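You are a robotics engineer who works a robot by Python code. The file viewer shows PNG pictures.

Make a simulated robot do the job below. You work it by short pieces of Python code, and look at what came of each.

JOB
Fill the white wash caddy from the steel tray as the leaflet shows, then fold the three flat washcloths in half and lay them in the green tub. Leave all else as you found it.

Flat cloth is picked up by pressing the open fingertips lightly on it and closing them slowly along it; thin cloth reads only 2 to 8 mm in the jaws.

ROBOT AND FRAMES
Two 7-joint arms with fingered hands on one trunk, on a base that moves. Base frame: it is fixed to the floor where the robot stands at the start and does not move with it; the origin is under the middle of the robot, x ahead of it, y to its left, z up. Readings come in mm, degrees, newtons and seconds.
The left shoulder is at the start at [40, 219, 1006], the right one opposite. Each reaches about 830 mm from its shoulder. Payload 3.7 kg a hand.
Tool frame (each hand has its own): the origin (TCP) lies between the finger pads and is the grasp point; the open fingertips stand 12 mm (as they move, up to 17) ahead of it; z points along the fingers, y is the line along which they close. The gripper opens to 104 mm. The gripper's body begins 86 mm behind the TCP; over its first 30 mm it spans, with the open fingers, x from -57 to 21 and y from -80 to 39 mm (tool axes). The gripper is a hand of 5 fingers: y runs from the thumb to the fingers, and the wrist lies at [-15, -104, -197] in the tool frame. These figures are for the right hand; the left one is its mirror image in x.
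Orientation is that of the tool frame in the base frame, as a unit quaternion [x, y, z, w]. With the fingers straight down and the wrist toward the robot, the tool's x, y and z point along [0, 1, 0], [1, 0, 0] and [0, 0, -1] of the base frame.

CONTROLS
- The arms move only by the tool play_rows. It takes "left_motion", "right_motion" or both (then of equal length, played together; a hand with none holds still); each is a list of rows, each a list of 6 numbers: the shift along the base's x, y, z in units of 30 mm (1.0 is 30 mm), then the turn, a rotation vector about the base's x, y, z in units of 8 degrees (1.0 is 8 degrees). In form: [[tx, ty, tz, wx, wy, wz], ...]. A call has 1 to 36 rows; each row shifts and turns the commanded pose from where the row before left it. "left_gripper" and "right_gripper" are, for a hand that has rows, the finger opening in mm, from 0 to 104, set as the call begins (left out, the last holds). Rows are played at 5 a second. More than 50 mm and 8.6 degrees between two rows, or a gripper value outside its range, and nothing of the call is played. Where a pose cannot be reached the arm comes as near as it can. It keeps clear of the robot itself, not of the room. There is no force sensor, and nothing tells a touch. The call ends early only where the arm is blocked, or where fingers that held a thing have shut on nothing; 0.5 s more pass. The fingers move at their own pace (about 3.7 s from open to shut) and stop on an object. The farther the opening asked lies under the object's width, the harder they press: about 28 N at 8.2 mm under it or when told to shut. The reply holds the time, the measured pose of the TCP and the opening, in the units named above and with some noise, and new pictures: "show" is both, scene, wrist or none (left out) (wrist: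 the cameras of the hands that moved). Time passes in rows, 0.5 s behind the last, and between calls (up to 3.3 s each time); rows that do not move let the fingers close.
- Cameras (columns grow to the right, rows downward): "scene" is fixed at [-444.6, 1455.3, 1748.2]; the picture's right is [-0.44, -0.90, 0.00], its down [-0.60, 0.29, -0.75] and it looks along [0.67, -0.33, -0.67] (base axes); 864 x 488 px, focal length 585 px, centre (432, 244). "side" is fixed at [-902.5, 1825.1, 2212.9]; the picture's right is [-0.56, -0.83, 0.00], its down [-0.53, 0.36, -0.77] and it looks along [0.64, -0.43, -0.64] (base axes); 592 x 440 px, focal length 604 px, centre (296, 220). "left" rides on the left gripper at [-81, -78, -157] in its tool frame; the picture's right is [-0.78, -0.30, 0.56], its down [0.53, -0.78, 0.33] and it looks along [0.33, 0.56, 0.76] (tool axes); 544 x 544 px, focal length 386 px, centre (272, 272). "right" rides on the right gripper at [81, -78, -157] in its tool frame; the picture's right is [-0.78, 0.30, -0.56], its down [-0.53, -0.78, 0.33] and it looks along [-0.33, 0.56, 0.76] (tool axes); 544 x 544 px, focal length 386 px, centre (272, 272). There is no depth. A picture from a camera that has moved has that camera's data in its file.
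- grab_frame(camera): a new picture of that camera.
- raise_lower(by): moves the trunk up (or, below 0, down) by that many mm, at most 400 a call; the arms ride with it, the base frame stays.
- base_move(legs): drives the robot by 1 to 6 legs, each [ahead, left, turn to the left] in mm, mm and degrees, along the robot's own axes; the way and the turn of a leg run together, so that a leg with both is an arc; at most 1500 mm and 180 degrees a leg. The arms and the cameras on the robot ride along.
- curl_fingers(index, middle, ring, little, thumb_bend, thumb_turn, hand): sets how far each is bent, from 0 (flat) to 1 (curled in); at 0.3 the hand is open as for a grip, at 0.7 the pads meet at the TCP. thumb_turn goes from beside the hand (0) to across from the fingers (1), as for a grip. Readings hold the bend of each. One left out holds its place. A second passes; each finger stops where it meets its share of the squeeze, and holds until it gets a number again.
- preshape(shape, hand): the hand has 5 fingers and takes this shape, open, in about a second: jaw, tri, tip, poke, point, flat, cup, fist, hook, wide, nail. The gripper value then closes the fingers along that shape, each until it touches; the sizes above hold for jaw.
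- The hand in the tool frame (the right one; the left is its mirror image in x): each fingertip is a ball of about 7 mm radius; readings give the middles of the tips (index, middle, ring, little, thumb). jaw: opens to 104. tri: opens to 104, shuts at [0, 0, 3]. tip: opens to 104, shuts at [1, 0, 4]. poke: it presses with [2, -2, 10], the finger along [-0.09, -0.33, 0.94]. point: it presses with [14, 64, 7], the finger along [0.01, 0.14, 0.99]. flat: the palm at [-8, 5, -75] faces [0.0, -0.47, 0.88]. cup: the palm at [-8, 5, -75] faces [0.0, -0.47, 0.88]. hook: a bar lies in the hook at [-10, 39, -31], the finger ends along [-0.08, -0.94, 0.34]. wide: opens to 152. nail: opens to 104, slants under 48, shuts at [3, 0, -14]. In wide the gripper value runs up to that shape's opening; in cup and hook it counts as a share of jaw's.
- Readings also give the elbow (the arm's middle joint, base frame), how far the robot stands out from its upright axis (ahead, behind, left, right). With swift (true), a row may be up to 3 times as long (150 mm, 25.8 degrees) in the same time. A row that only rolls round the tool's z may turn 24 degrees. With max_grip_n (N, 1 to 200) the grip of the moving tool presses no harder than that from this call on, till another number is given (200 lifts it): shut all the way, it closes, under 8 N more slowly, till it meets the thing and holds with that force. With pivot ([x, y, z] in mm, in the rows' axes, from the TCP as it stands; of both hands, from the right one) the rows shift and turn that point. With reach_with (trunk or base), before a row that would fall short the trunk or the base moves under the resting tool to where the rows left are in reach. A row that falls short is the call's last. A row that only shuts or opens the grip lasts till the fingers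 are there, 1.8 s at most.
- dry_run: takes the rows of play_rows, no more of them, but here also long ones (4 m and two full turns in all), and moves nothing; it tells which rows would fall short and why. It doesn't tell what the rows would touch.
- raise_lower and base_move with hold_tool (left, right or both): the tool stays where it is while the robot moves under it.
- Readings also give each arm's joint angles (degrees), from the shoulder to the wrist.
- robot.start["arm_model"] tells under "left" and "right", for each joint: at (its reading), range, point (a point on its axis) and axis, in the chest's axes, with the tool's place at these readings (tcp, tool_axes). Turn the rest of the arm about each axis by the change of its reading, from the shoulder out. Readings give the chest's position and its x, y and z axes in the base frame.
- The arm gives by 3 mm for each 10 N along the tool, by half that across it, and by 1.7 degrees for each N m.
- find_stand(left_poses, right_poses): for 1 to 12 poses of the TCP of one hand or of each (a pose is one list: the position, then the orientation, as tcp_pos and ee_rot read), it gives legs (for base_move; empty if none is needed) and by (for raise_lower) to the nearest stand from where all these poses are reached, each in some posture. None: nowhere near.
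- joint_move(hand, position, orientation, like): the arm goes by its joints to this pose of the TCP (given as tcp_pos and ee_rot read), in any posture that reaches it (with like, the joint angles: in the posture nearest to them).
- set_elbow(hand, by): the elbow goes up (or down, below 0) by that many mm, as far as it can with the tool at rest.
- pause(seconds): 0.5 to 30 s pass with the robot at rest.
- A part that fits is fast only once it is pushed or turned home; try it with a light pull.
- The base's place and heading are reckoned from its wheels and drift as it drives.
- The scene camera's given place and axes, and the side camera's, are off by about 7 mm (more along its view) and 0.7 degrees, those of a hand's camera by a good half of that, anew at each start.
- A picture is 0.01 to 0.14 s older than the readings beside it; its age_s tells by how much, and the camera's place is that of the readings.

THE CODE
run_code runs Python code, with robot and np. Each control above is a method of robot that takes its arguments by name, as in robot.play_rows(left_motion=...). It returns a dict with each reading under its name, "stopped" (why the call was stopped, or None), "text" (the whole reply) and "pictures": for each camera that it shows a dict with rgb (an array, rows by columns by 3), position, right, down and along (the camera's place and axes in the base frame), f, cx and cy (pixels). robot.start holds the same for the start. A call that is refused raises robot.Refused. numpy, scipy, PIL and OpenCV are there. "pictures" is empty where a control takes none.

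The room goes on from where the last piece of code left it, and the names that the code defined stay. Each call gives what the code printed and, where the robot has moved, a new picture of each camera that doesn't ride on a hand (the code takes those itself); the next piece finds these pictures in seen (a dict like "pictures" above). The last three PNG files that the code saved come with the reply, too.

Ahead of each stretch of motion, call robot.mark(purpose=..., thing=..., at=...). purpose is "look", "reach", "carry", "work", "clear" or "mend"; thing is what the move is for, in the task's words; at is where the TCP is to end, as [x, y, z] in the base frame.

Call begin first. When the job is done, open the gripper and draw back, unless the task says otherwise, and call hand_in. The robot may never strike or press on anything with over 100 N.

Request:
begin()

```text
The code runs in /workdir/runs/start0.
time_s: 0.0
left_tcp_pos: [345.5, 413.4, 1053.1]
left_ee_rot: [0.705, 0.709, -0.002, -0.001]
left_opening: 103.6
left_shape: jaw
left_bend: [0.3, 0.3, 0.3, 0.3, 0.3, 0.97]
left_fingertips: [[-6.7, 57.9, 2.5], [11.5, 58.5, 3.9], [28.4, 59.8, 0.1], [42.6, 56.6, -19.1], [-0.4, -58.7, 2.8]]
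left_joint angles: [11.2, 97.4, 35.4, 111.0, 99.5, -96.6, 25.6]
left_elbow: [46.0, 532.0, 1061.1]
right_tcp_pos: [422.3, 28.6, 1017.8]
right_ee_rot: [0.704, 0.71, 0.0, -0.001]
right_opening: 103.6
right_shape: jaw
right_bend: [0.3, 0.3, 0.3, 0.3, 0.3, 0.97]
right_fingertips: [[6.1, 58.2, 2.6], [-11.4, 58.3, 4.6], [-28.3, 59.5, 0.1], [-43.4, 56.9, -18.9], [-0.6, -59.5, 2.0]]
right_joint angles: [121.0, 14.5, -83.3, 101.7, -94.6, 95.8, -93.7]
right_elbow: [306.0, -279.1, 1168.9]
trunk travel left (down, up): [-243.0, 228.0]
robot x, y, heading: [-1.8, -2.6, -0.0]
stands out: [500.0, 420.0, 600.0, 330.0]
chest position: [0.5, 2.1, 1005.7]
chest axes: [[1.0, 0.0, -0.0005], [0.0, 1.0, -0.002], [0.0005, 0.002, 1.0]]
at 0 s; pictures: scene, side
```

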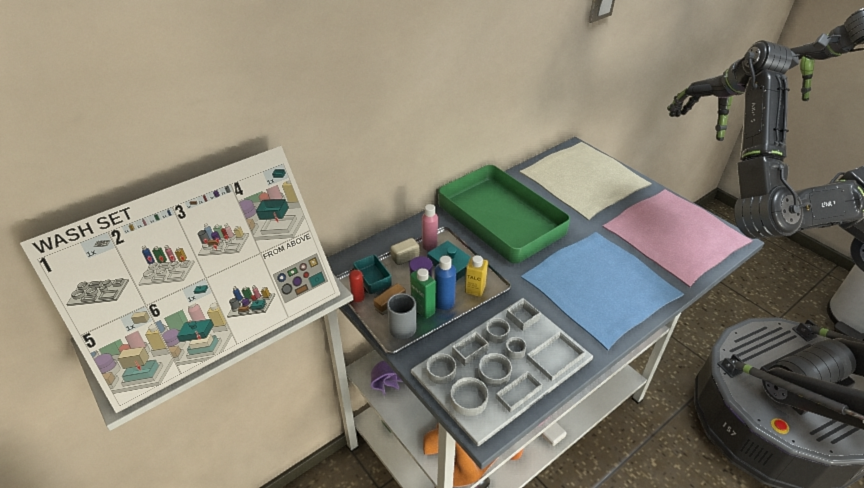

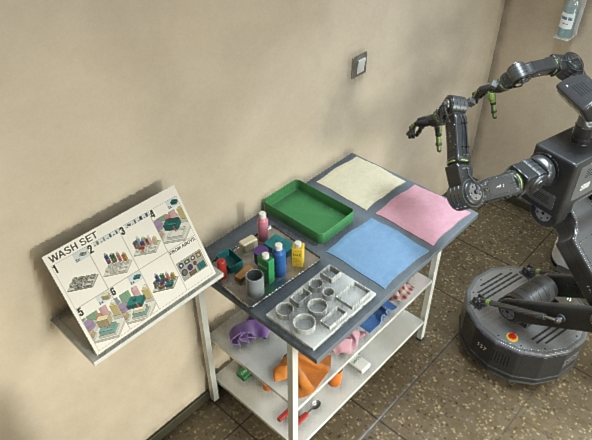

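```python
from PIL import Image
import os
print(robot.start.keys())
for k,v in robot.start.items():
    if k not in('pictures','text'): print(k,v)
P={}
for c in ['scene','side','left','right']:
    r=robot.grab_frame(camera=c)
    p=r['pictures'][c]; P[c]=p
    print(c,{k:(v if k!='rgb' else v.shape) for k,v in p.items()})
def crop(p,box,s,name):
    im=Image.fromarray(p['rgb'] if isinstance(p,dict) else p).crop(box)
    im=im.resize((int(im.width*s),int(im.height*s)),Image.LANCZOS); im.save(name)
crop(P['scene'],(10,135,360,430),4,'leaf.png')
crop(P['scene'],(330,190,610,460),5,'tab.png')
Image.fromarray(np.hstack([P['left']['rgb'],P['right']['rgb']])).save('w.png')
```

```text
dict_keys(['stopped', 'text', 'time_s', 'left_tcp_pos', 'left_ee_rot', 'left_opening', 'left_shape', 'left_bend', 'left_fingertips', 'left_joint angles', 'left_elbow', 'right_tcp_pos', 'right_ee_rot', 'right_opening', 'right_shape', 'right_bend', 'right_fingertips', 'right_joint angles', 'right_elbow', 'trunk travel left (down, up)', 'robot x, y, heading', 'stands out', 'chest position', 'chest axes', 'pictures', 'arm_model'])
stopped None
time_s 0.0
left_tcp_pos [345.5, 413.4, 1053.1]
left_ee_rot [0.705, 0.709, -0.002, -0.001]
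left_opening 103.6
left_shape jaw
left_bend [0.3, 0.3, 0.3, 0.3, 0.3, 0.97]
left_fingertips [[-6.7, 57.9, 2.5], [11.5, 58.5, 3.9], [28.4, 59.8, 0.1], [42.6, 56.6, -19.1], [-0.4, -58.7, 2.8]]
left_joint angles [11.2, 97.4, 35.4, 111.0, 99.5, -96.6, 25.6]
left_elbow [46.0, 532.0, 1061.1]
right_tcp_pos [422.3, 28.6, 1017.8]
right_ee_rot [0.704, 0.71, 0.0, -0.001]
right_opening 103.6
right_shape jaw
right_bend [0.3, 0.3, 0.3, 0.3, 0.3, 0.97]
right_fingertips [[6.1, 58.2, 2.6], [-11.4, 58.3, 4.6], [-28.3, 59.5, 0.1], [-43.4, 56.9, -18.9], [-0.6, -59.5, 2.0]]
right_joint angles [121.0, 14.5, -83.3, 101.7, -94.6, 95.8, -93.7]
right_elbow [306.0, -279.1, 1168.9]
trunk travel left (down, up) [-243.0, 228.0]
robot x, y, heading [-1.8, -2.6, -0.0]
stands out [500.0, 420.0, 600.0, 330.0]
chest position [0.5, 2.1, 1005.7]
chest axes [[1.0, 0.0, -0.0005], [0.0, 1.0, -0.002], [0.0005, 0.002, 1.0]]
arm_model {'left': {'at': [11.19, 97.36, 35.39, 111.04, 99.54, -96.62, 25.58], 'range': [[-66.0, 170.0], [-23.0, 147.0], [-147.0, 147.0], [2.0, 144.0], [-164.0, 164.0], [-115.0, 115.0], [-172.0, 172.0]], 'point': [[39.6, 148.6, 0.9], [39.6, 217.1, 1.0], [37.2, 311.5, 13.2], [45.4, 530.1, 56.0], [110.9, 508.1, 122.4], [240.5, 423.2, 247.4], [273.4, 423.5, 203.3]], 'axis': [[0.0, -1.0, -0.002], [0.9809, -0.0004, 0.1945], [0.0249, -0.9915, -0.1277], [0.7253, 0.1059, -0.6802], [-0.651, 0.4266, -0.6278], [-0.3408, -0.9034, -0.2603], [-0.5986, -0.005, 0.801]], 'slides': [False, False, False, False, False, False, False], 'tcp': [344.2, 409.2, 49.7], 'tool_axes': [[-0.0056, 1.0, 0.002], [1.0, 0.0056, -0.004], [-0.004, 0.002, -1.0]]}, 'right': {'at': [120.98, 14.51, -83.27, 101.67, -94.55, 95.85, -93.67], 'range': [[-66.0, 170.0], [-23.0, 147.0], [-147.0, 147.0], [2.0, 144.0], [-164.0, 164.0], [-115.0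, 115.0], [-172.0, 172.0]], 'point': [[39.6, -152.6, 0.3], [39.6, -221.2, 0.2], [118.5, -245.1, 47.6], [305.8, -281.7, 162.8], [321.0, -189.8, 185.2], [317.4, 7.7, 210.1], [350.4, 8.2, 166.1]], 'axis': [[0.0, -1.0, -0.002], [0.5151, 0.0017, -0.8571], [0.8298, -0.2516, 0.4982], [-0.5368, -0.1151, 0.8358], [-0.0181, 0.992, 0.125], [-0.7983, 0.061, -0.5992], [0.6007, 0.009, -0.7994]], 'slides': [False, False, False, False, False, False, False], 'tcp': [421.4, 24.5, 12.8], 'tool_axes': [[-0.0078, 1.0, 0.0053], [1.0, 0.0079, -0.0013], [-0.0014, 0.0053, -1.0]]}}
scene {'position': array([-444.6, 1455.3, 1748.2]), 'right': array([-0.4378, -0.8991,  0.    ]), 'down': array([-0.5989,  0.2916, -0.7459]), 'along': array([ 0.6706, -0.3265, -0.6661]), 'f': 585.1, 'cx': 432.0, 'cy': 244.0, 'age_s': 0.043, 'rgb': (488, 864, 3)}
side {'position': array([-902.5, 1825.1, 2212.9]), 'right': array([-0.5581, -0.8298,  0.    ]), 'down': array([-0.5303,  0.3566, -0.7692]), 'along': array([ 0.6382, -0.4293, -0.639 ]), 'f': 604.4, 'cx': 296.0, 'cy': 220.0, 'age_s': 0.039, 'rgb': (440, 592, 3)}
left {'position': array([ 268.3,  332.4, 1210.5]), 'right': array([-0.2936, -0.7791, -0.5539]), 'down': array([-0.7814,  0.5294, -0.3303]), 'along': array([ 0.5506,  0.3359, -0.7642]), 'f': 385.5, 'cx': 272.0, 'cy': 272.0, 'age_s': 0.037, 'rgb': (544, 544, 3)}
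right {'position': array([ 344.6,  109.1, 1175.1]), 'right': array([ 0.3034, -0.7742,  0.5555]), 'down': array([-0.7728, -0.541 , -0.3318]), 'along': array([ 0.5574, -0.3286, -0.7624]), 'f': 385.5, 'cx': 272.0, 'cy': 272.0, 'age_s': 0.047, 'rgb': (544, 544, 3)}
at 0 s; pictures: leaf.png, tab.png, w.png
```

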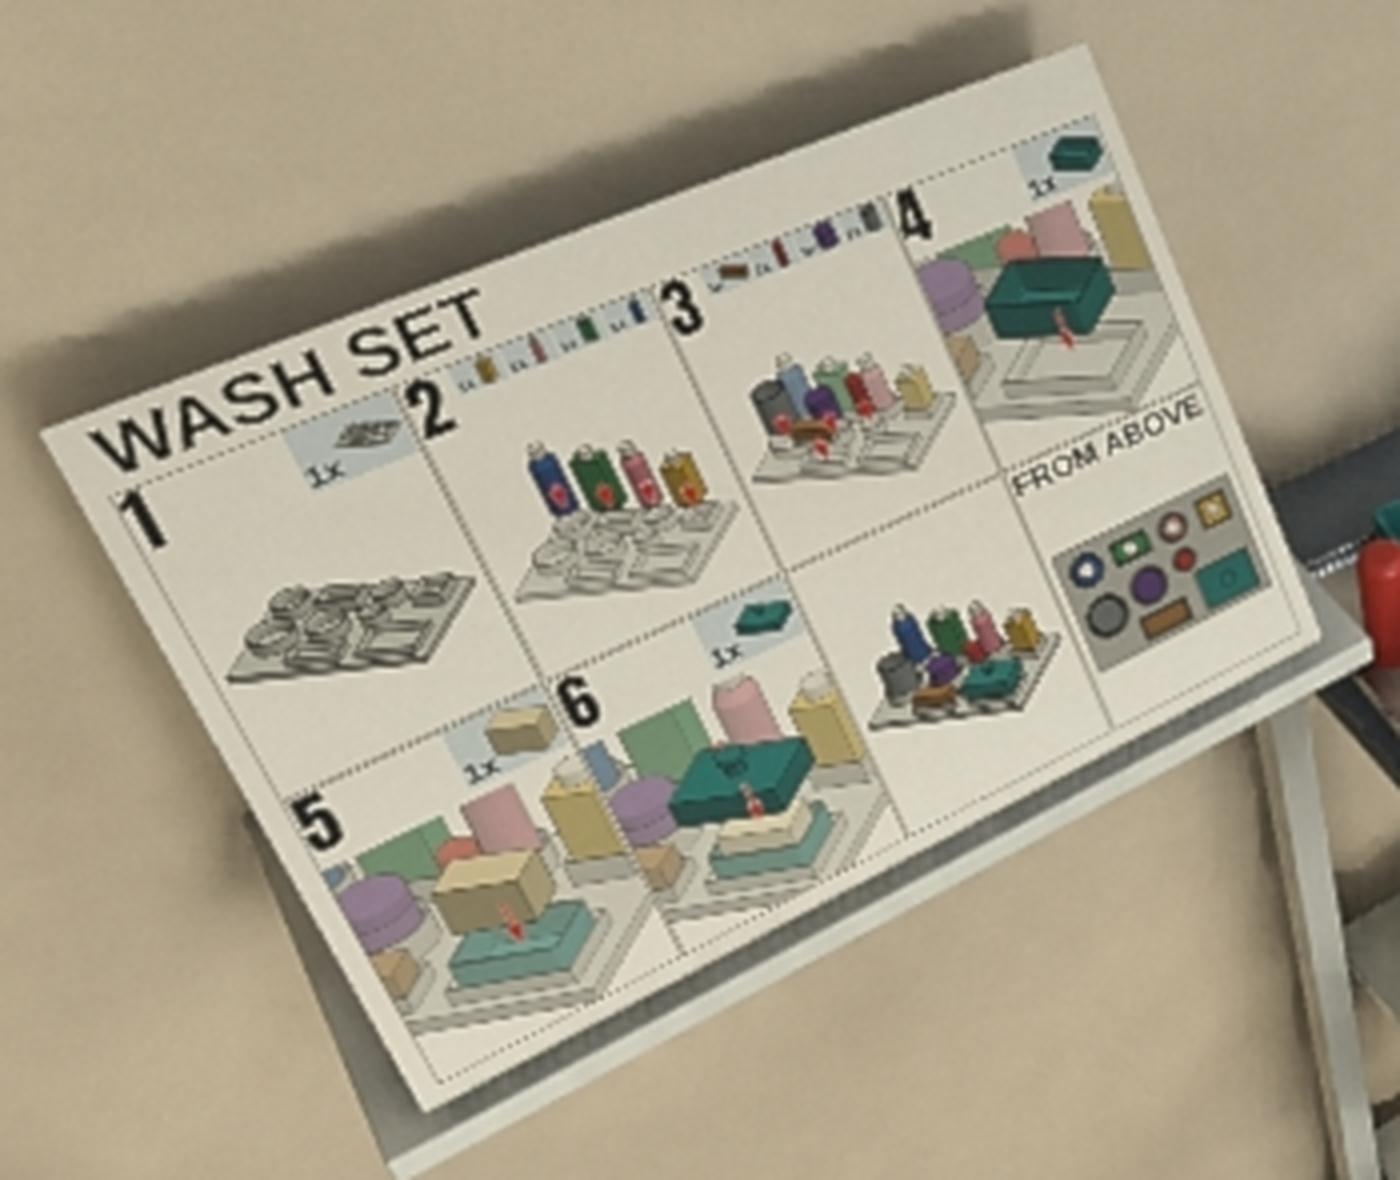

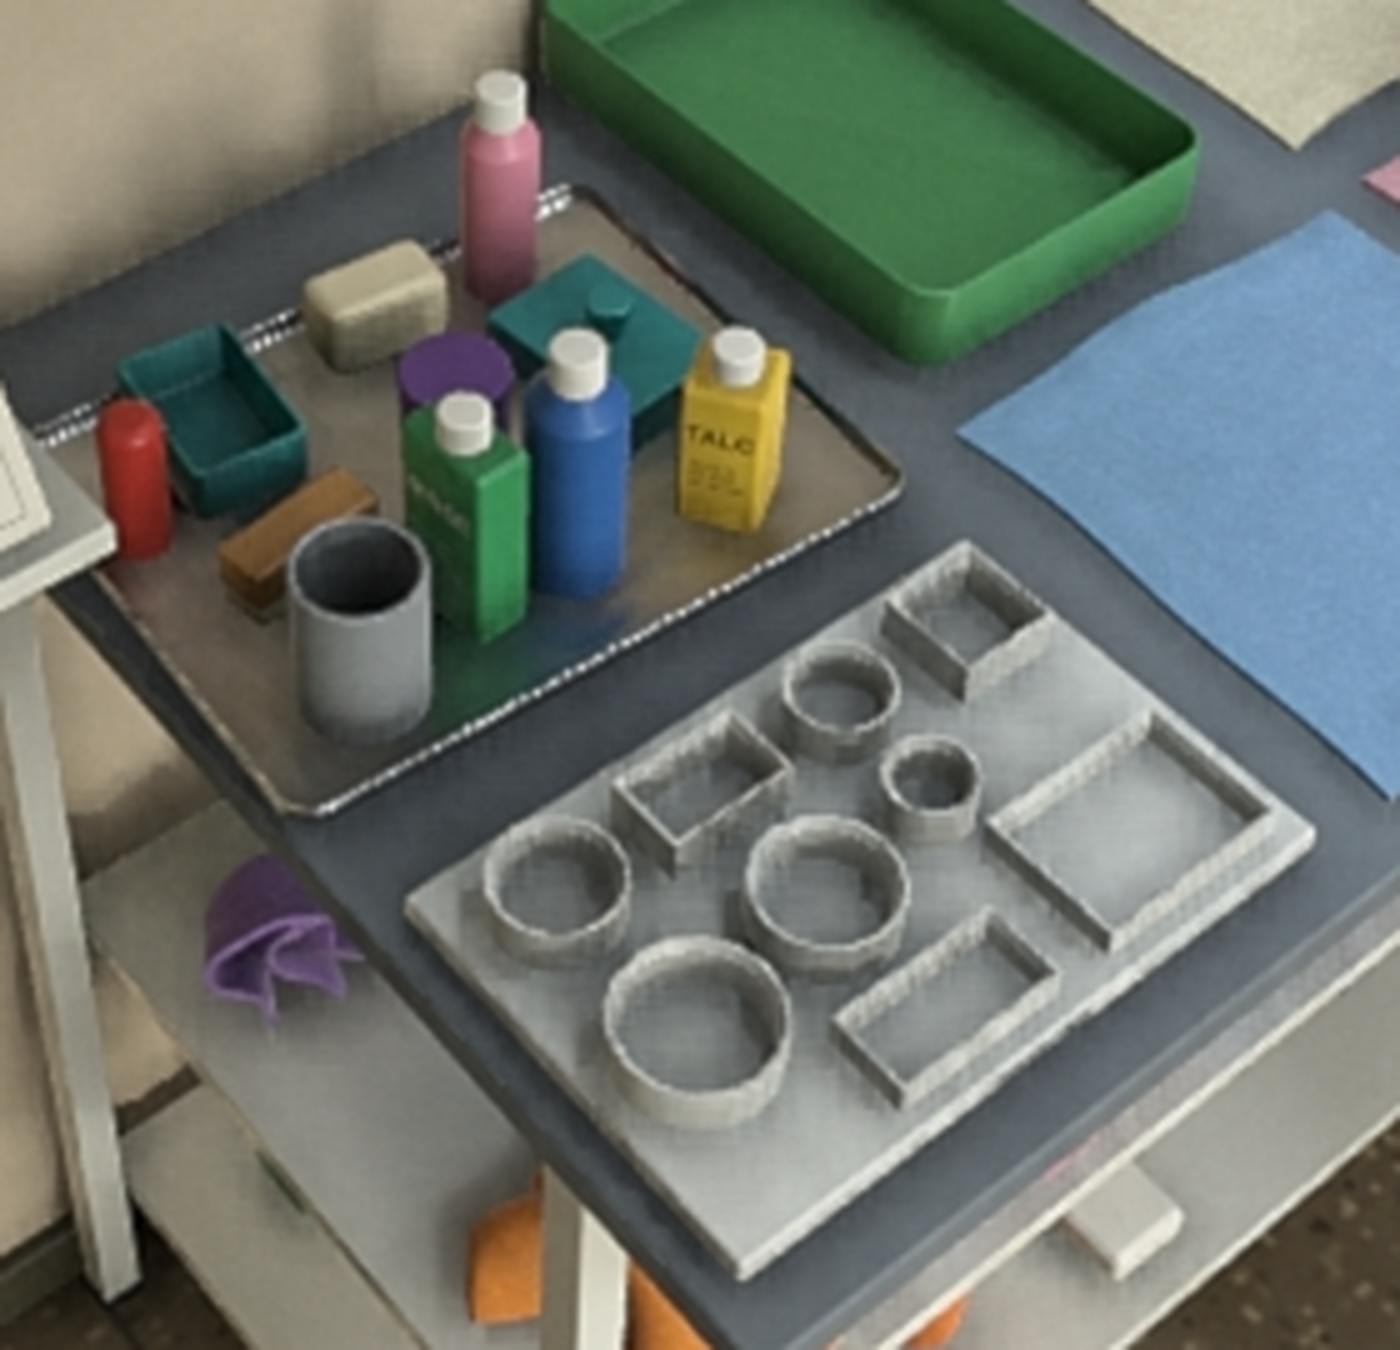

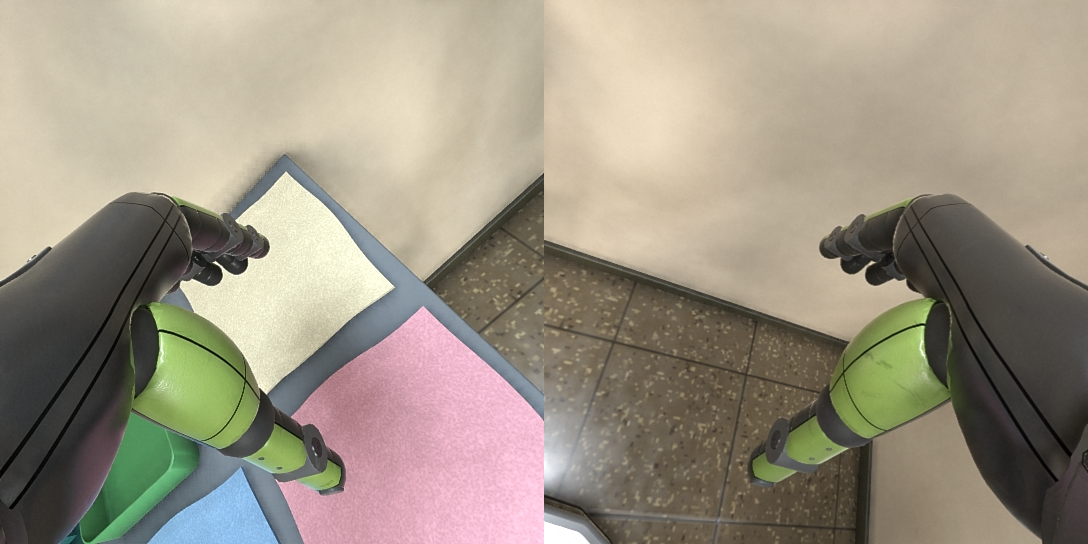

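```python
import cv2
from PIL import ImageDraw
from scipy.spatial.transform import Rotation as R
def avg(c,n=8):
    ps=[robot.grab_frame(camera=c)['pictures'][c] for i in range(n)]
    p=dict(ps[0]); p['rgb']=np.mean([q['rgb'].astype(float) for q in ps],0).round().astype(np.uint8)
    for k in ['position','right','down','along']: p[k]=np.mean([q[k] for q in ps],0)
    return p
def ray(p,uv):
    d=np.array(p['along'])+np.array(p['right'])*(uv[0]-p['cx'])/p['f']+np.array(p['down'])*(uv[1]-p['cy'])/p['f']
    return np.array(p['position']),d/np.linalg.norm(d)
def onz(p,uv,z):
    o,d=ray(p,uv); return o+d*(z-o[2])/d[2]
def proj(p,X):
    X=np.asarray(X,float)-np.array(p['position']); z=X@np.array(p['along'])
    return np.stack([p['cx']+p['f']*(X@np.array(p['right']))/z,p['cy']+p['f']*(X@np.array(p['down']))/z],-1)
def tri(obs):
    A=np.zeros((3,3));b=np.zeros(3)
    for p,uv in obs:
        o,d=ray(p,uv);M=np.eye(3)-np.outer(d,d);A+=M;b+=M@o
    X=np.linalg.solve(A,b)
    return X,[ (proj(p,X)-np.array(uv)).round(1) for p,uv in obs]
def gcrop(p,box,s,name,step=20,pts=None,lines=None):
    im=Image.fromarray(p['rgb'] if isinstance(p,dict) else p).crop(box)
    im=im.resize((int(im.width*s),int(im.height*s)),Image.BICUBIC); d=ImageDraw.Draw(im)
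    if step:
      for u in range((box[0]//step+1)*step,box[2],step):
        d.line([((u-box[0])*s,0),((u-box[0])*s,8)],fill=(255,255,0)); d.text(((u-box[0])*s+2,8),str(u),fill=(255,255,0))
      for v in range((box[1]//step+1)*step,box[3],step):
        d.line([(0,(v-box[1])*s),(8,(v-box[1])*s)],fill=(255,255,0)); d.text((10,(v-box[1])*s-5),str(v),fill=(255,255,0))
    if pts is not None:
        for q in pts:
            x=(q[0]-box[0])*s;y=(q[1]-box[1])*s; d.ellipse([x-2,y-2,x+2,y+2],fill=(255,0,255))
    if lines is not None:
        for L in lines:
            d.line([((q[0]-box[0])*s,(q[1]-box[1])*s) for q in L],fill=(255,0,255))
    if name: im.save(name)
    return im
S0=avg('scene',10); D0=avg('side',10); L0=avg('left',4)
gcrop(S0,(500,120,780,370),5,'a.png')
gcrop(D0,(190,140,490,380),5,'b.png')
gcrop(L0,(60,130,544,544),2.5,'c.png')
```

```text
at 0 s; pictures: a.png, b.png, c.png
```

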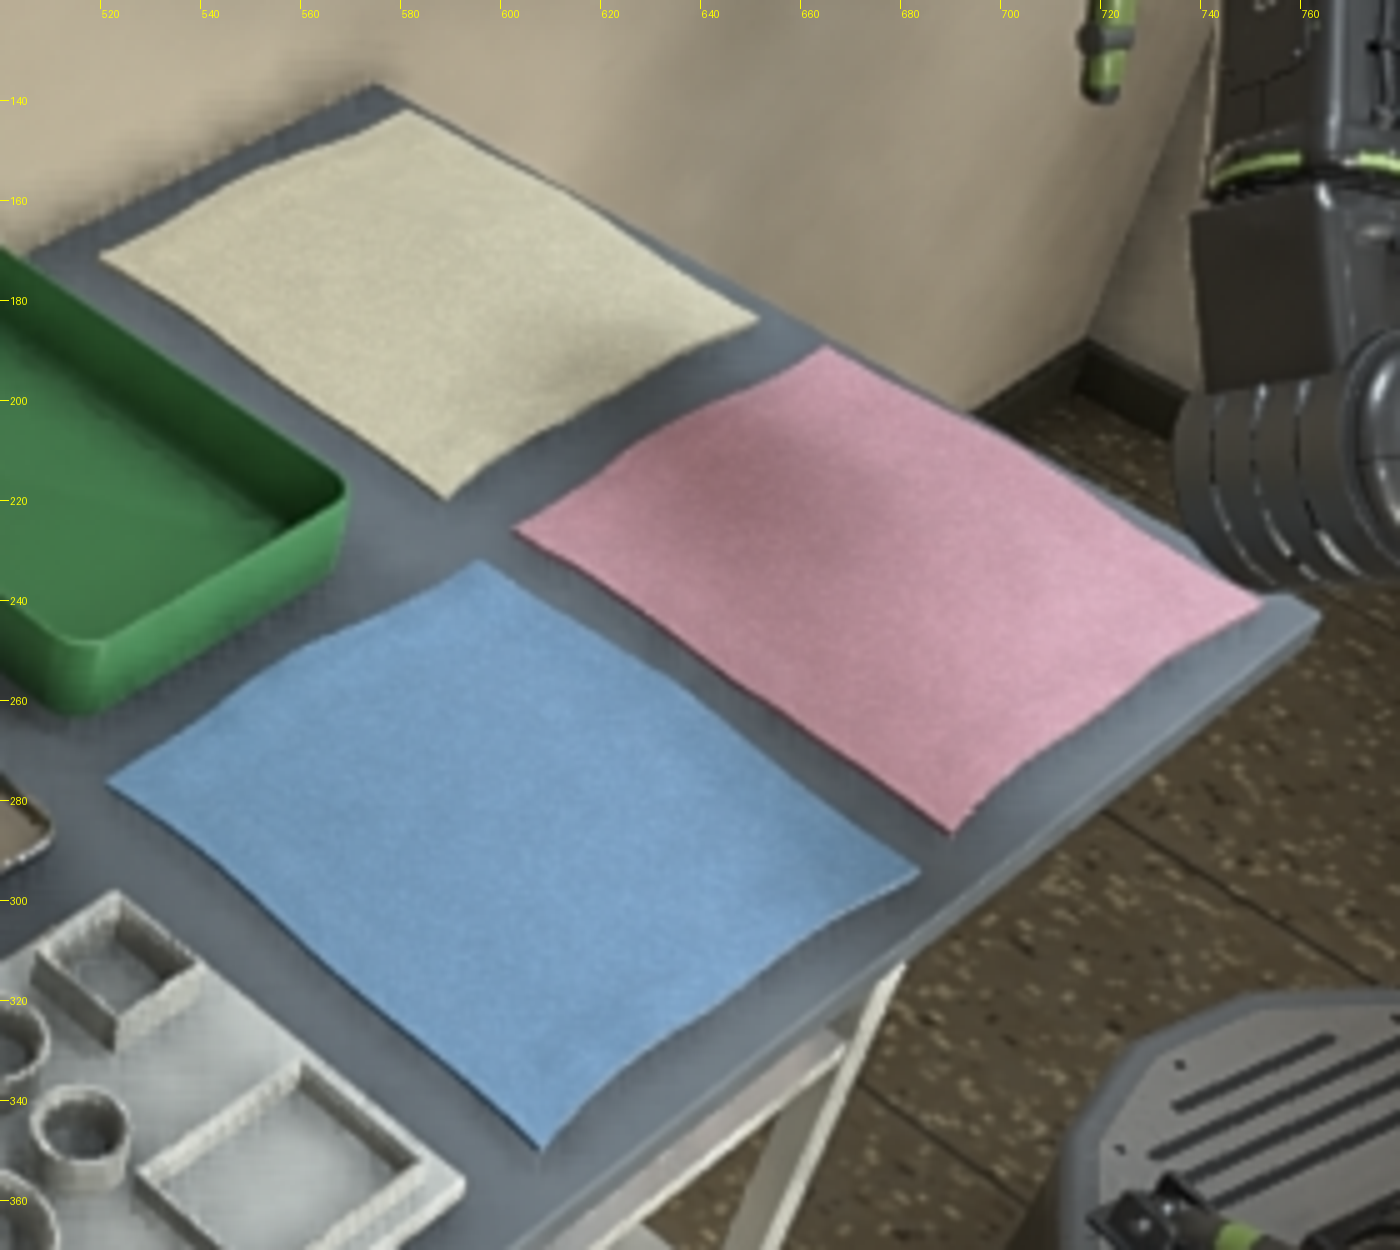

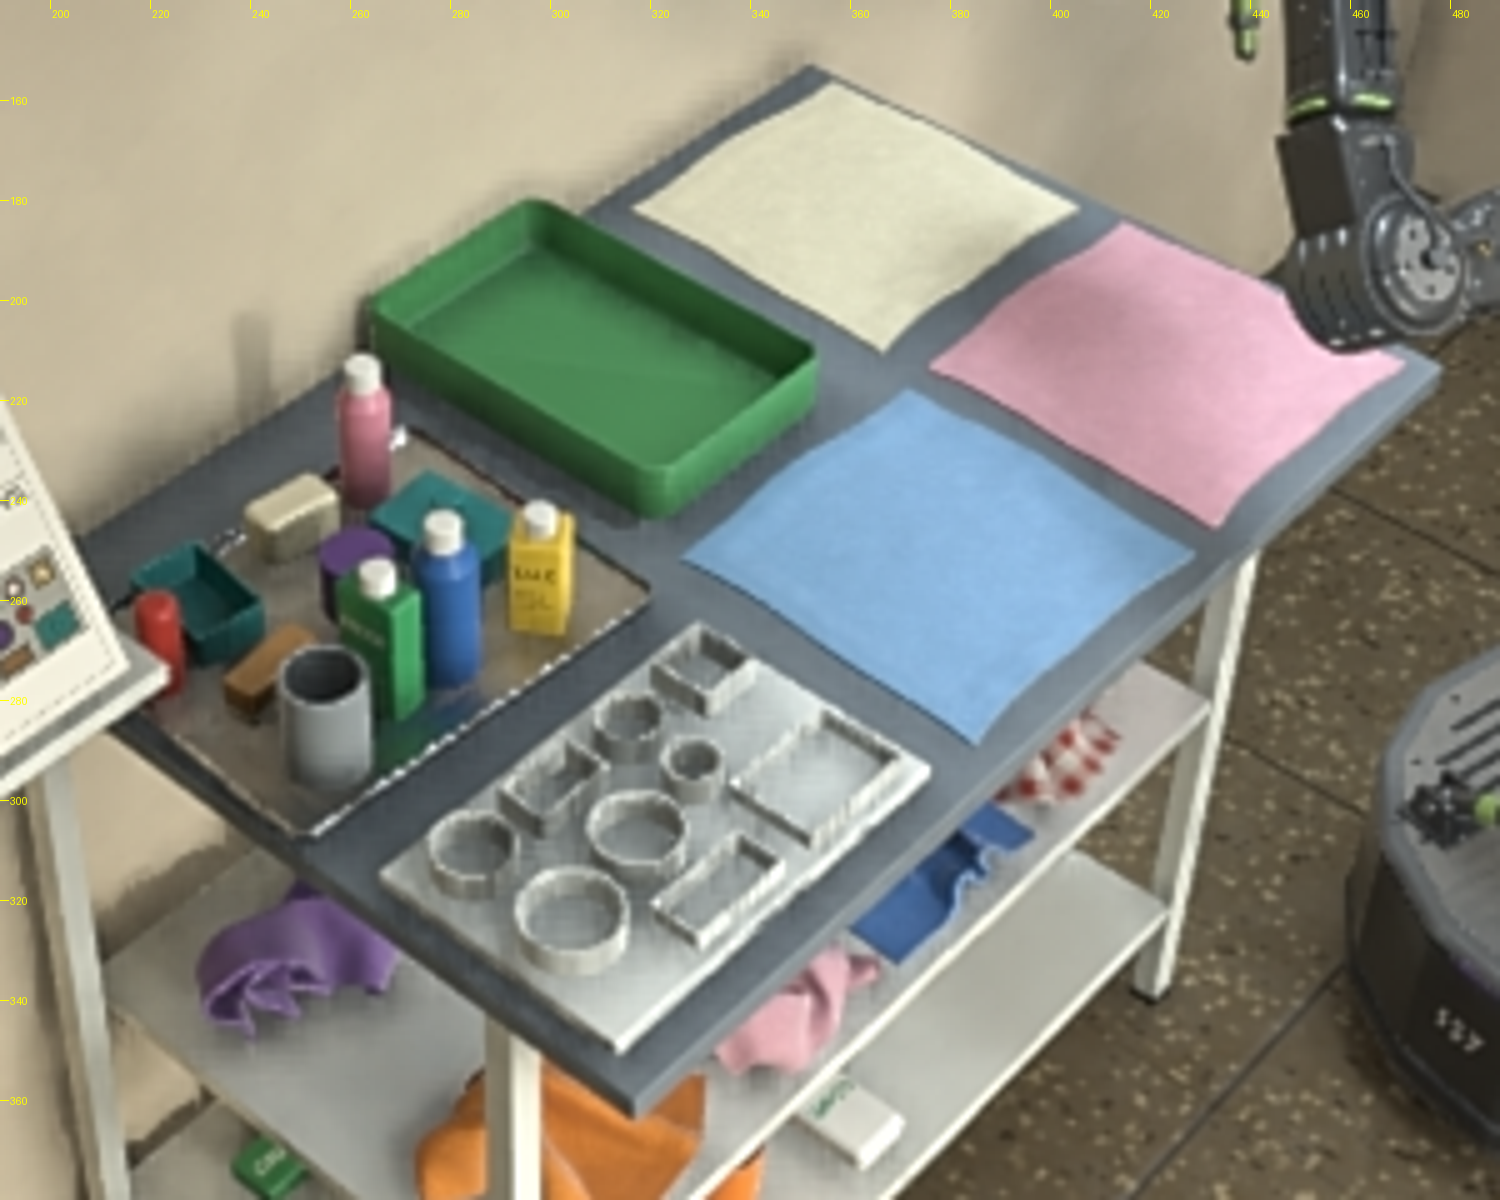

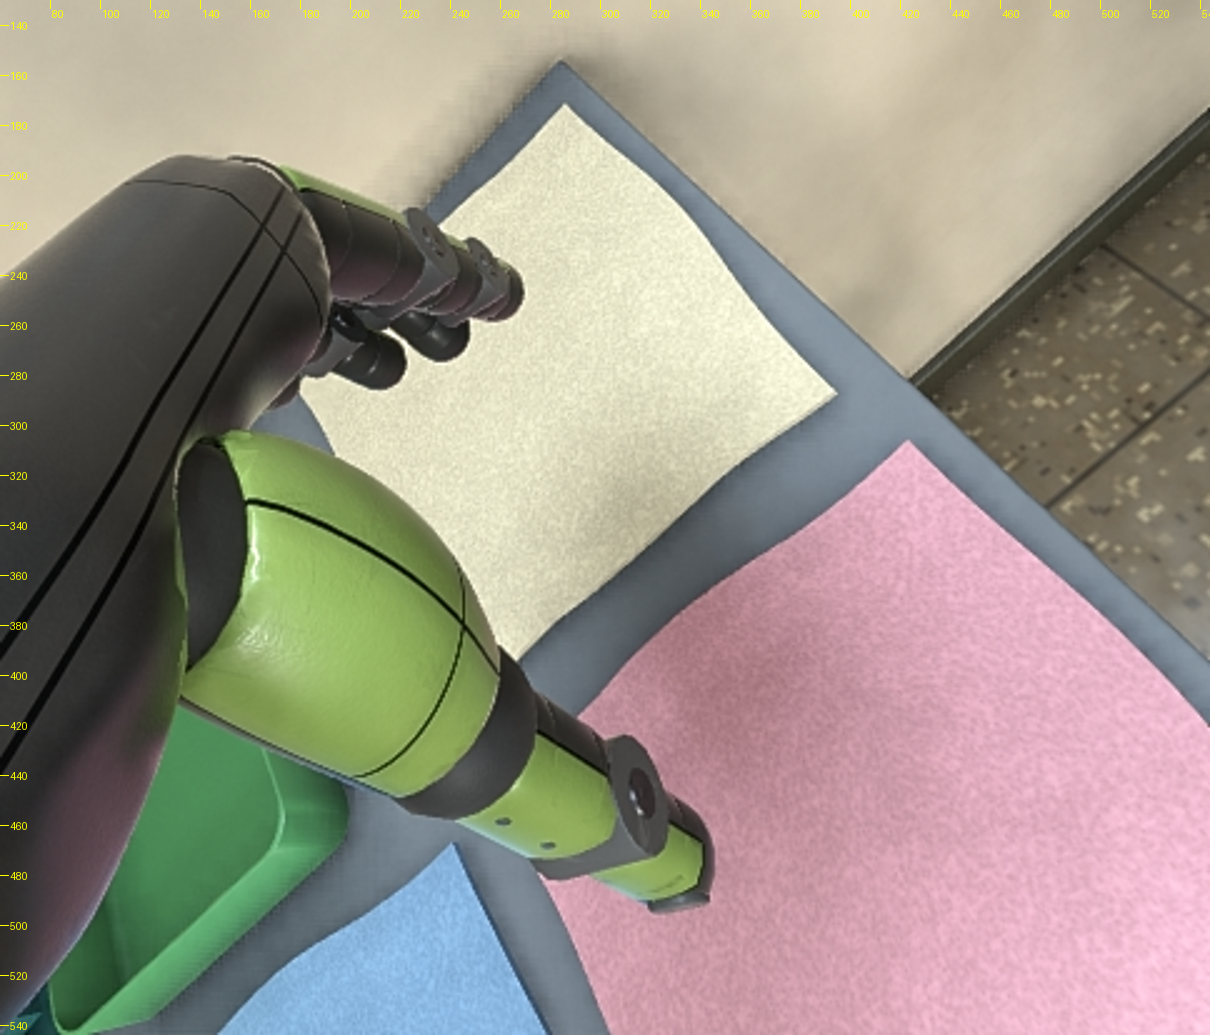

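```python
obs={'tabfar':[(575,137),(352.4,153),(284.8,154)],'cr_far':[(581.6,142),(357,156.6),(286,171.4)],'cr_r':[(652,183.6),(405.8,181.6),(395,287.2)],
'pk':[(665,189.2),(414.2,184.4),(423.2,305.6)],'bl':[(595.6,232),(371.6,217.8),(241.6,466.8)]}
for k,o in obs.items():
    print(k,*tri(list(zip([S0,D0,L0],o))))
    print('   S+L',*tri([(S0,o[0]),(L0,o[2])]))
```

```text
tabfar [732.6956014  421.27611182 811.77300598] [array([-4.6,  4. ]), array([ 3.6, -2. ]), array([-2.8, -2.3])]
   S+L [716.66407591 417.0851076  826.74989447] [array([0.6, 1.9]), array([-2.7, -3.2])]
cr_far [691.60764792 429.65569964 819.89256627] [array([-4.7,  4.1]), array([ 3.7, -2.1]), array([-2.9, -2.1])]
   S+L [676.33264155 424.97464585 834.99618362] [array([0.7, 1.8]), array([-2.6, -3. ])]
cr_r [446.82654514 379.74392092 818.16496193] [array([-4.8,  3. ]), array([ 3.9, -1.9]), array([-3.8, -1.1])]
   S+L [437.61021062 375.43752293 832.38914833] [array([0.1, 0.1]), array([-0.3, -0.3])]
pk [413.86671381 365.06521377 817.98635315] [array([-5. ,  2.7]), array([ 4. , -1.8]), array([-4.1, -0.9])]
   S+L [405.44307863 360.80939456 831.48279799] [array([-0.2, -0.2]), array([0.6, 0.4])]
bl [352.91915397 633.60280153 813.76746513] [array([-3.7,  3.7]), array([ 3.3, -1.8]), array([-3.6, -3. ])]
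   S+L [349.15475443 624.9324921  822.52360167] [array([0.8, 0.9]), array([-1.9, -1.9])]
at 0 s; pictures: none, as the robot has not moved
```

```python
Z=826
pts={'tab far':(575,137),'tab right':(764.5,243),'tab near':(482,465),
'cr1':(581.6,142),'cr2':(652,183.6),'cr3':(589,219.8),'cr4':(520,171.4),
'pk1':(665,189.2),'pk2':(753,240.4),'pk3':(690.4,286.6),'pk4':(602.6,225.8),
'bl1':(595.6,232),'bl2':(684,294.4),'bl3':(608,349.6),'bl4':(521.2,276.4),
'cad1':(330+405/5,190+905/5),'cad2':(330+740/5,190+1270/5),'cad3':(330+1315/5,190+830/5),
'tray1':(330+300/5,190+815/5),'tray2':(330+903/5,190+480/5),'tray3':(330+575/5,190+185/5)}
for k,uv in pts.items(): print(k,onz(S0,uv,Z).round(0))
def ortho(p,z,x0,x1,y0,y1,s=1.0):
    # picture up = +x, left = +y
    xs=np.arange(x1,x0,-1/s); ys=np.arange(y1,y0,-1/s)
    X,Y=np.meshgrid(xs,ys,indexing='ij')
    uv=proj(p,np.stack([X,Y,np.full_like(X,z)],-1)).astype(np.float32)-0.5
    return cv2.remap(p['rgb'],uv[...,0],uv[...,1],cv2.INTER_CUBIC)
def orthog(p,z,x0,x1,y0,y1,s,name,step=50):
    im=Image.fromarray(ortho(p,z,x0,x1,y0,y1,s));d=ImageDraw.Draw(im)
    for x in range(int(np.ceil(x0/step))*step,int(x1),step):
        d.text((2,(x1-x)*s-5),str(x),fill=(255,255,0))
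        for y in range(int(np.ceil(y0/step))*step,int(y1),step):
            a,b=(y1-y)*s,(x1-x)*s; d.line([(a-3,b),(a+3,b)],fill=(255,0,0));d.line([(a,b-3),(a,b+3)],fill=(255,0,0))
    for y in range(int(np.ceil(y0/step))*step,int(y1),step): d.text(((y1-y)*s-8,2),str(y),fill=(255,255,0))
    if name: im.save(name)
    return im
orthog(S0,Z,0,1000,200,1700,1,'a.png')
```

```text
tab far [727. 411. 826.]
tab right [142. 293. 826.]
tab near [ -49. 1170.  826.]
cr1 [696. 411. 826.]
cr2 [444. 368. 826.]
cr3 [394. 614. 826.]
cr4 [647. 655. 826.]
pk1 [410. 354. 826.]
pk2 [161. 310. 826.]
pk3 [111. 556. 826.]
pk4 [361. 598. 826.]
bl1 [350. 628. 826.]
bl2 [ 99. 586. 826.]
bl3 [ 52. 828. 826.]
bl4 [299. 872. 826.]
cad1 [ 175. 1198.  826.]
cad2 [ -13. 1157.  826.]
cad3 [ 52. 865. 826.]
tray1 [ 232. 1217.  826.]
tray2 [284. 909. 826.]
tray3 [526. 947. 826.]
at 0 s; pictures: a.png
```

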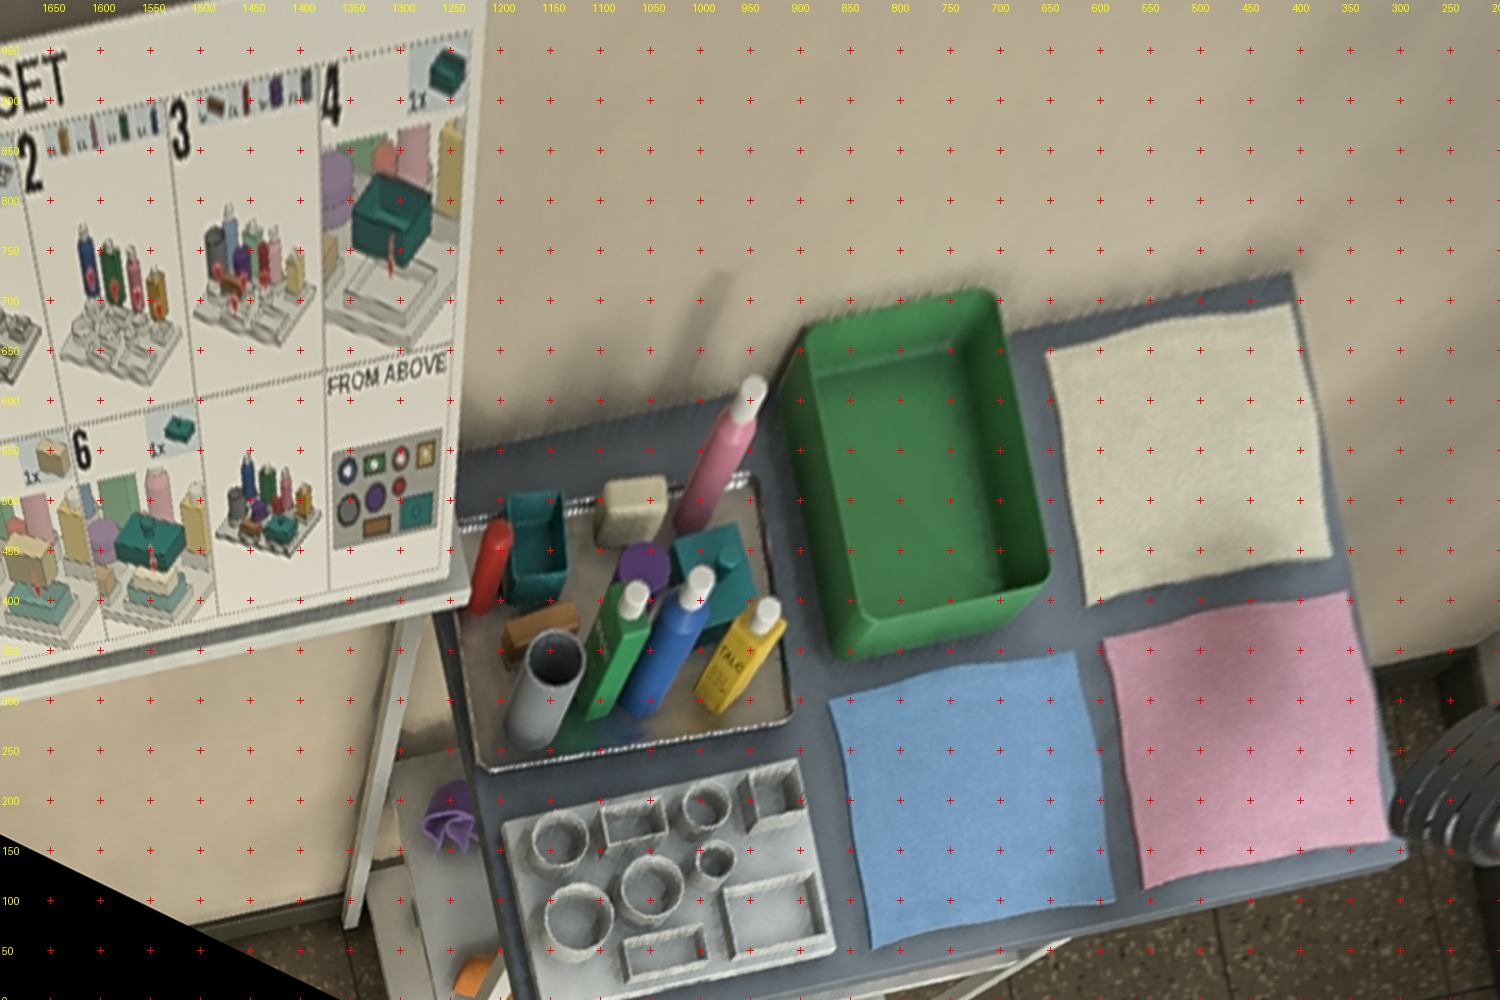

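```python
def circ(c,r,z,n=60):
    t=np.linspace(0,2*np.pi,n); return np.stack([c[0]+r*np.cos(t),c[1]+r*np.sin(t),np.full(n,z)],-1)
gcrop(D0,(400,0,592,440),3,'a.png',lines=[proj(D0,circ((0,0),260,0)),proj(D0,circ((0,0),260,250))])
gcrop(S0,(600,0,864,488),3,'b.png',lines=[proj(S0,circ((0,0),260,0)),proj(S0,circ((0,0),260,250))])
gcrop(D0,(30,170,340,440),4,'c.png')
```

```text
at 0 s; pictures: a.png, b.png, c.png
```

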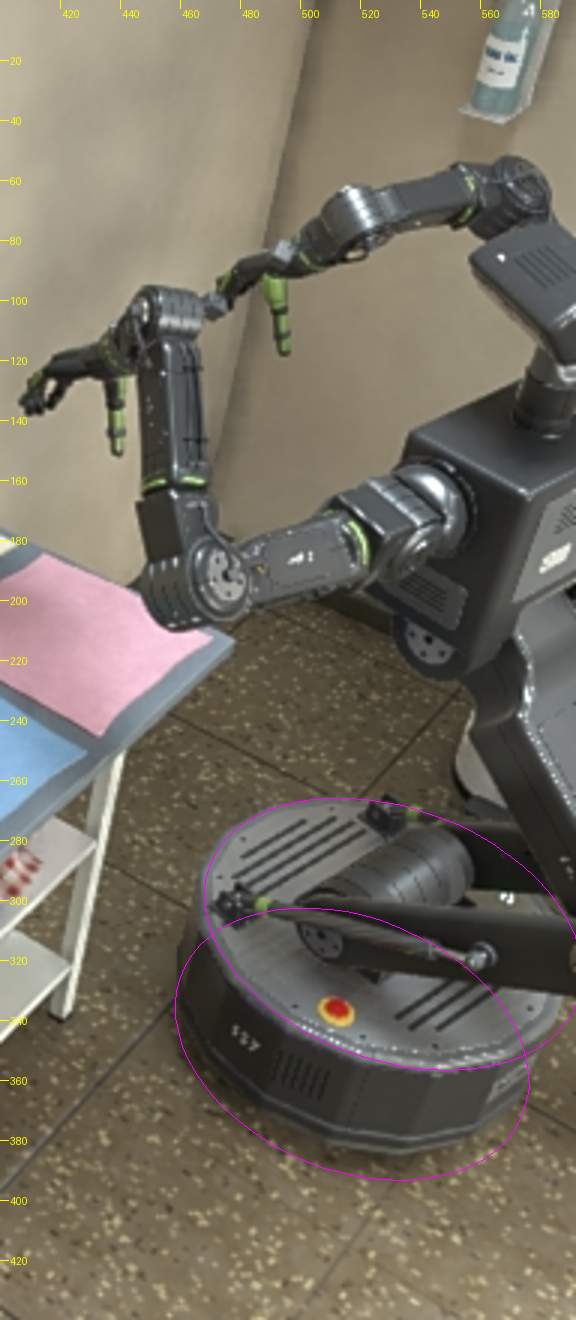

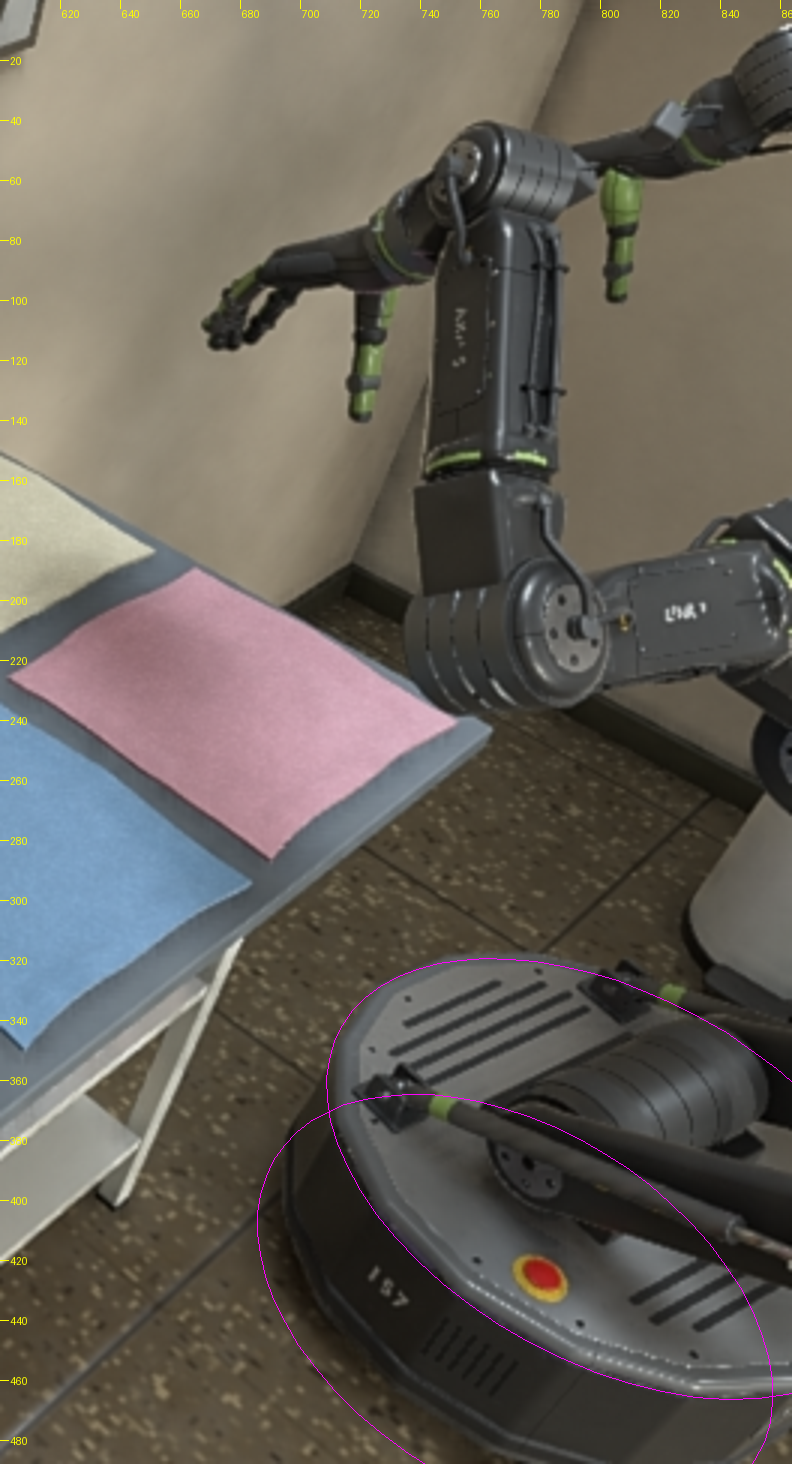

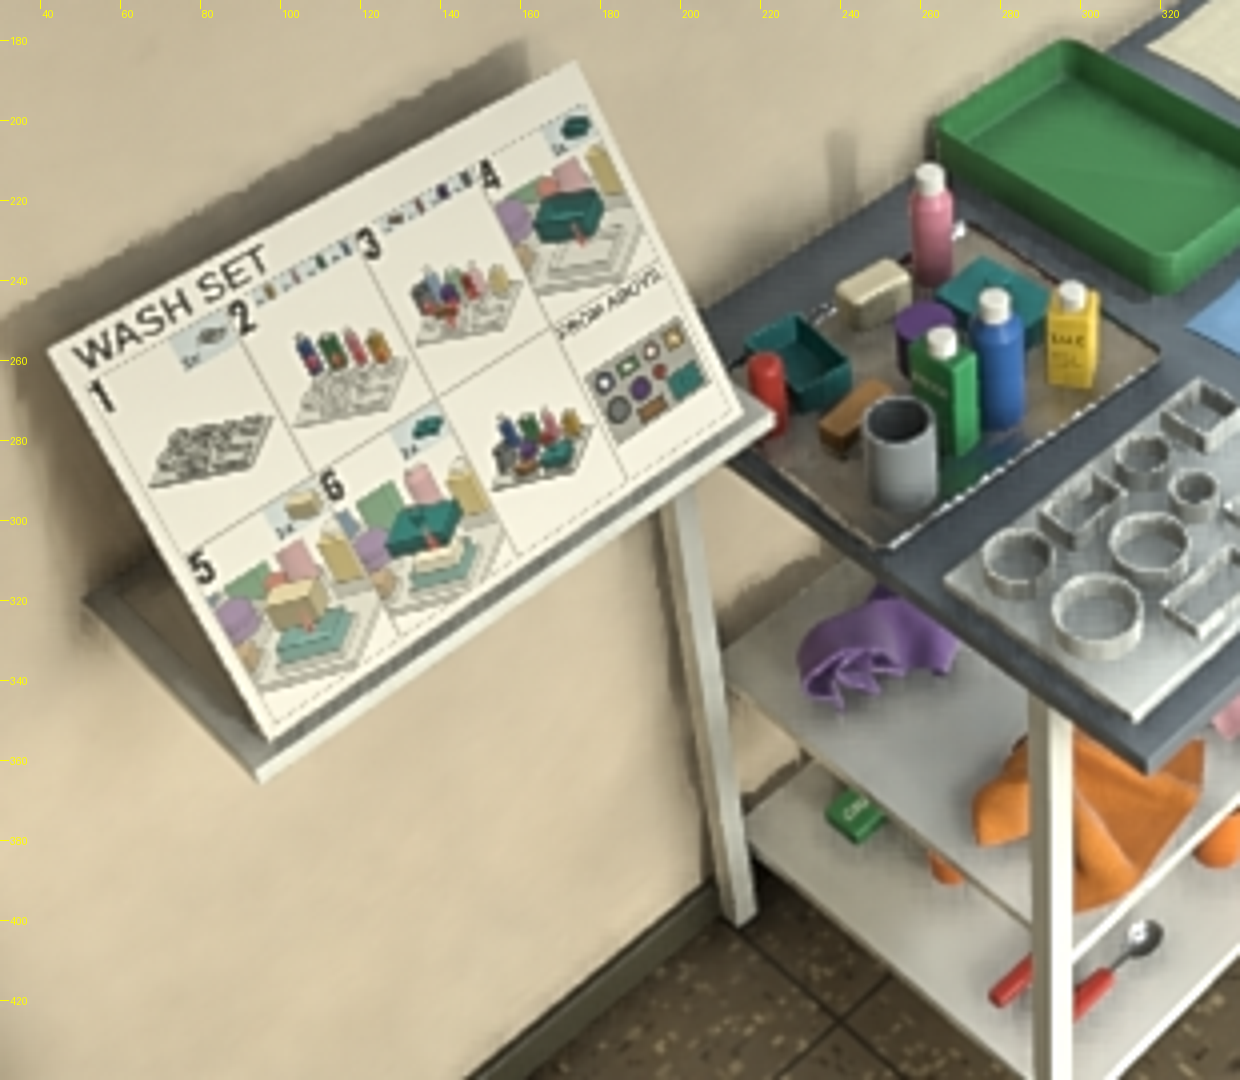

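```python
TH=np.radians(11.8); O=np.array([142,293.])
U=np.array([np.cos(TH),np.sin(TH)]);V=np.array([-np.sin(TH),np.cos(TH)])
def t2b(u,v,z=None):
    p=O+U*u+V*v
    return p if z is None else np.array([p[0],p[1],z])
def b2t(p):
    q=np.array(p[:2])-O; return np.array([q@U,q@V]+list(p[2:]))
for k,uv in pts.items(): print(k,b2t(onz(S0,uv,Z)).round(0))
print('leg FR',b2t(onz(S0,(637.3,402),0)), b2t(onz(D0,(400+62/3,1020/3),0)))
print('leg BL',b2t(onz(D0,(30+738/4,170+925/4),0)), b2t(onz(S0,(351,449),0)))
for nm,a,b in [('shelf FR',(10+1368/4,135+645/4),(30+775/4,170+412/4)),('leaf TR',(10+1086/4,135+44/4),(30+575/4,170+61/4)),('leaf BR',(10+1320/4,135+636/4),(30+742/4,170+413/4)),('leaf TL',(10+40/4,135+430/4),(30+47/4,170+350/4)),('shelf FL',(10+392/4,135+1165/4),(30+256/4,170+770/4)),('mid shelf',(600+205/3,990/3),(400+95/3,845/3)),('low shelf',(600+140/3,1142/3),(400+68/3,970/3))]:
    X,e=tri([(S0,a),(D0,b)]);print(nm,b2t(X).round(0),e)
print('robot',b2t((0,0)))
```

```text
tab far [597.  -4. 826.]
tab right [ -0.  -0. 826.]
tab near [ -7. 897. 826.]
cr1 [566.   2. 826.]
cr2 [311.  11. 826.]
cr3 [313. 262. 826.]
cr4 [569. 251. 826.]
pk1 [275.   5. 826.]
pk2 [ 22.  13. 826.]
pk3 [ 23. 264. 826.]
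pk4 [277. 254. 826.]
bl1 [272. 285. 826.]
bl2 [ 18. 295. 826.]
bl3 [ 21. 543. 826.]
bl4 [272. 535. 826.]
cad1 [217. 879. 826.]
cad2 [ 25. 878. 826.]
cad3 [ 29. 578. 826.]
tray1 [277. 887. 826.]
tray2 [265. 574. 826.]
tray3 [510. 562. 826.]
leg FR [132.15227516   0.27431764   0.        ] [131.22388022  25.37893276   0.        ]
leg BL [562.3093128  900.60244798   0.        ] [586.99461864 872.45927542   0.        ]
shelf FR [463. 857. 803.] [array([1. , 2.7]), array([-0.8, -1.7])]
leaf TR [ 582.  911. 1141.] [array([-2.4,  7. ]), array([ 1.2, -4.5])]
leaf BR [487. 874. 799.] [array([1.1, 3.3]), array([-0.9, -2.1])]
leaf TL [ 565. 1351. 1148.] [array([0.1, 8.4]), array([-0.5, -4.9])]
shelf FL [ 411. 1365.  857.] [array([1.9, 4.7]), array([-1.5, -2.7])]
mid shelf [ 95.  98. 475.] [array([-2.5,  3.2]), array([ 1.5, -2.4])]
low shelf [127.  29. 140.] [array([-3.7,  2.9]), array([ 2.4, -2.4])]
robot [-198.91651239 -257.76970555]
at 0 s; pictures: none, as the robot has not moved
```

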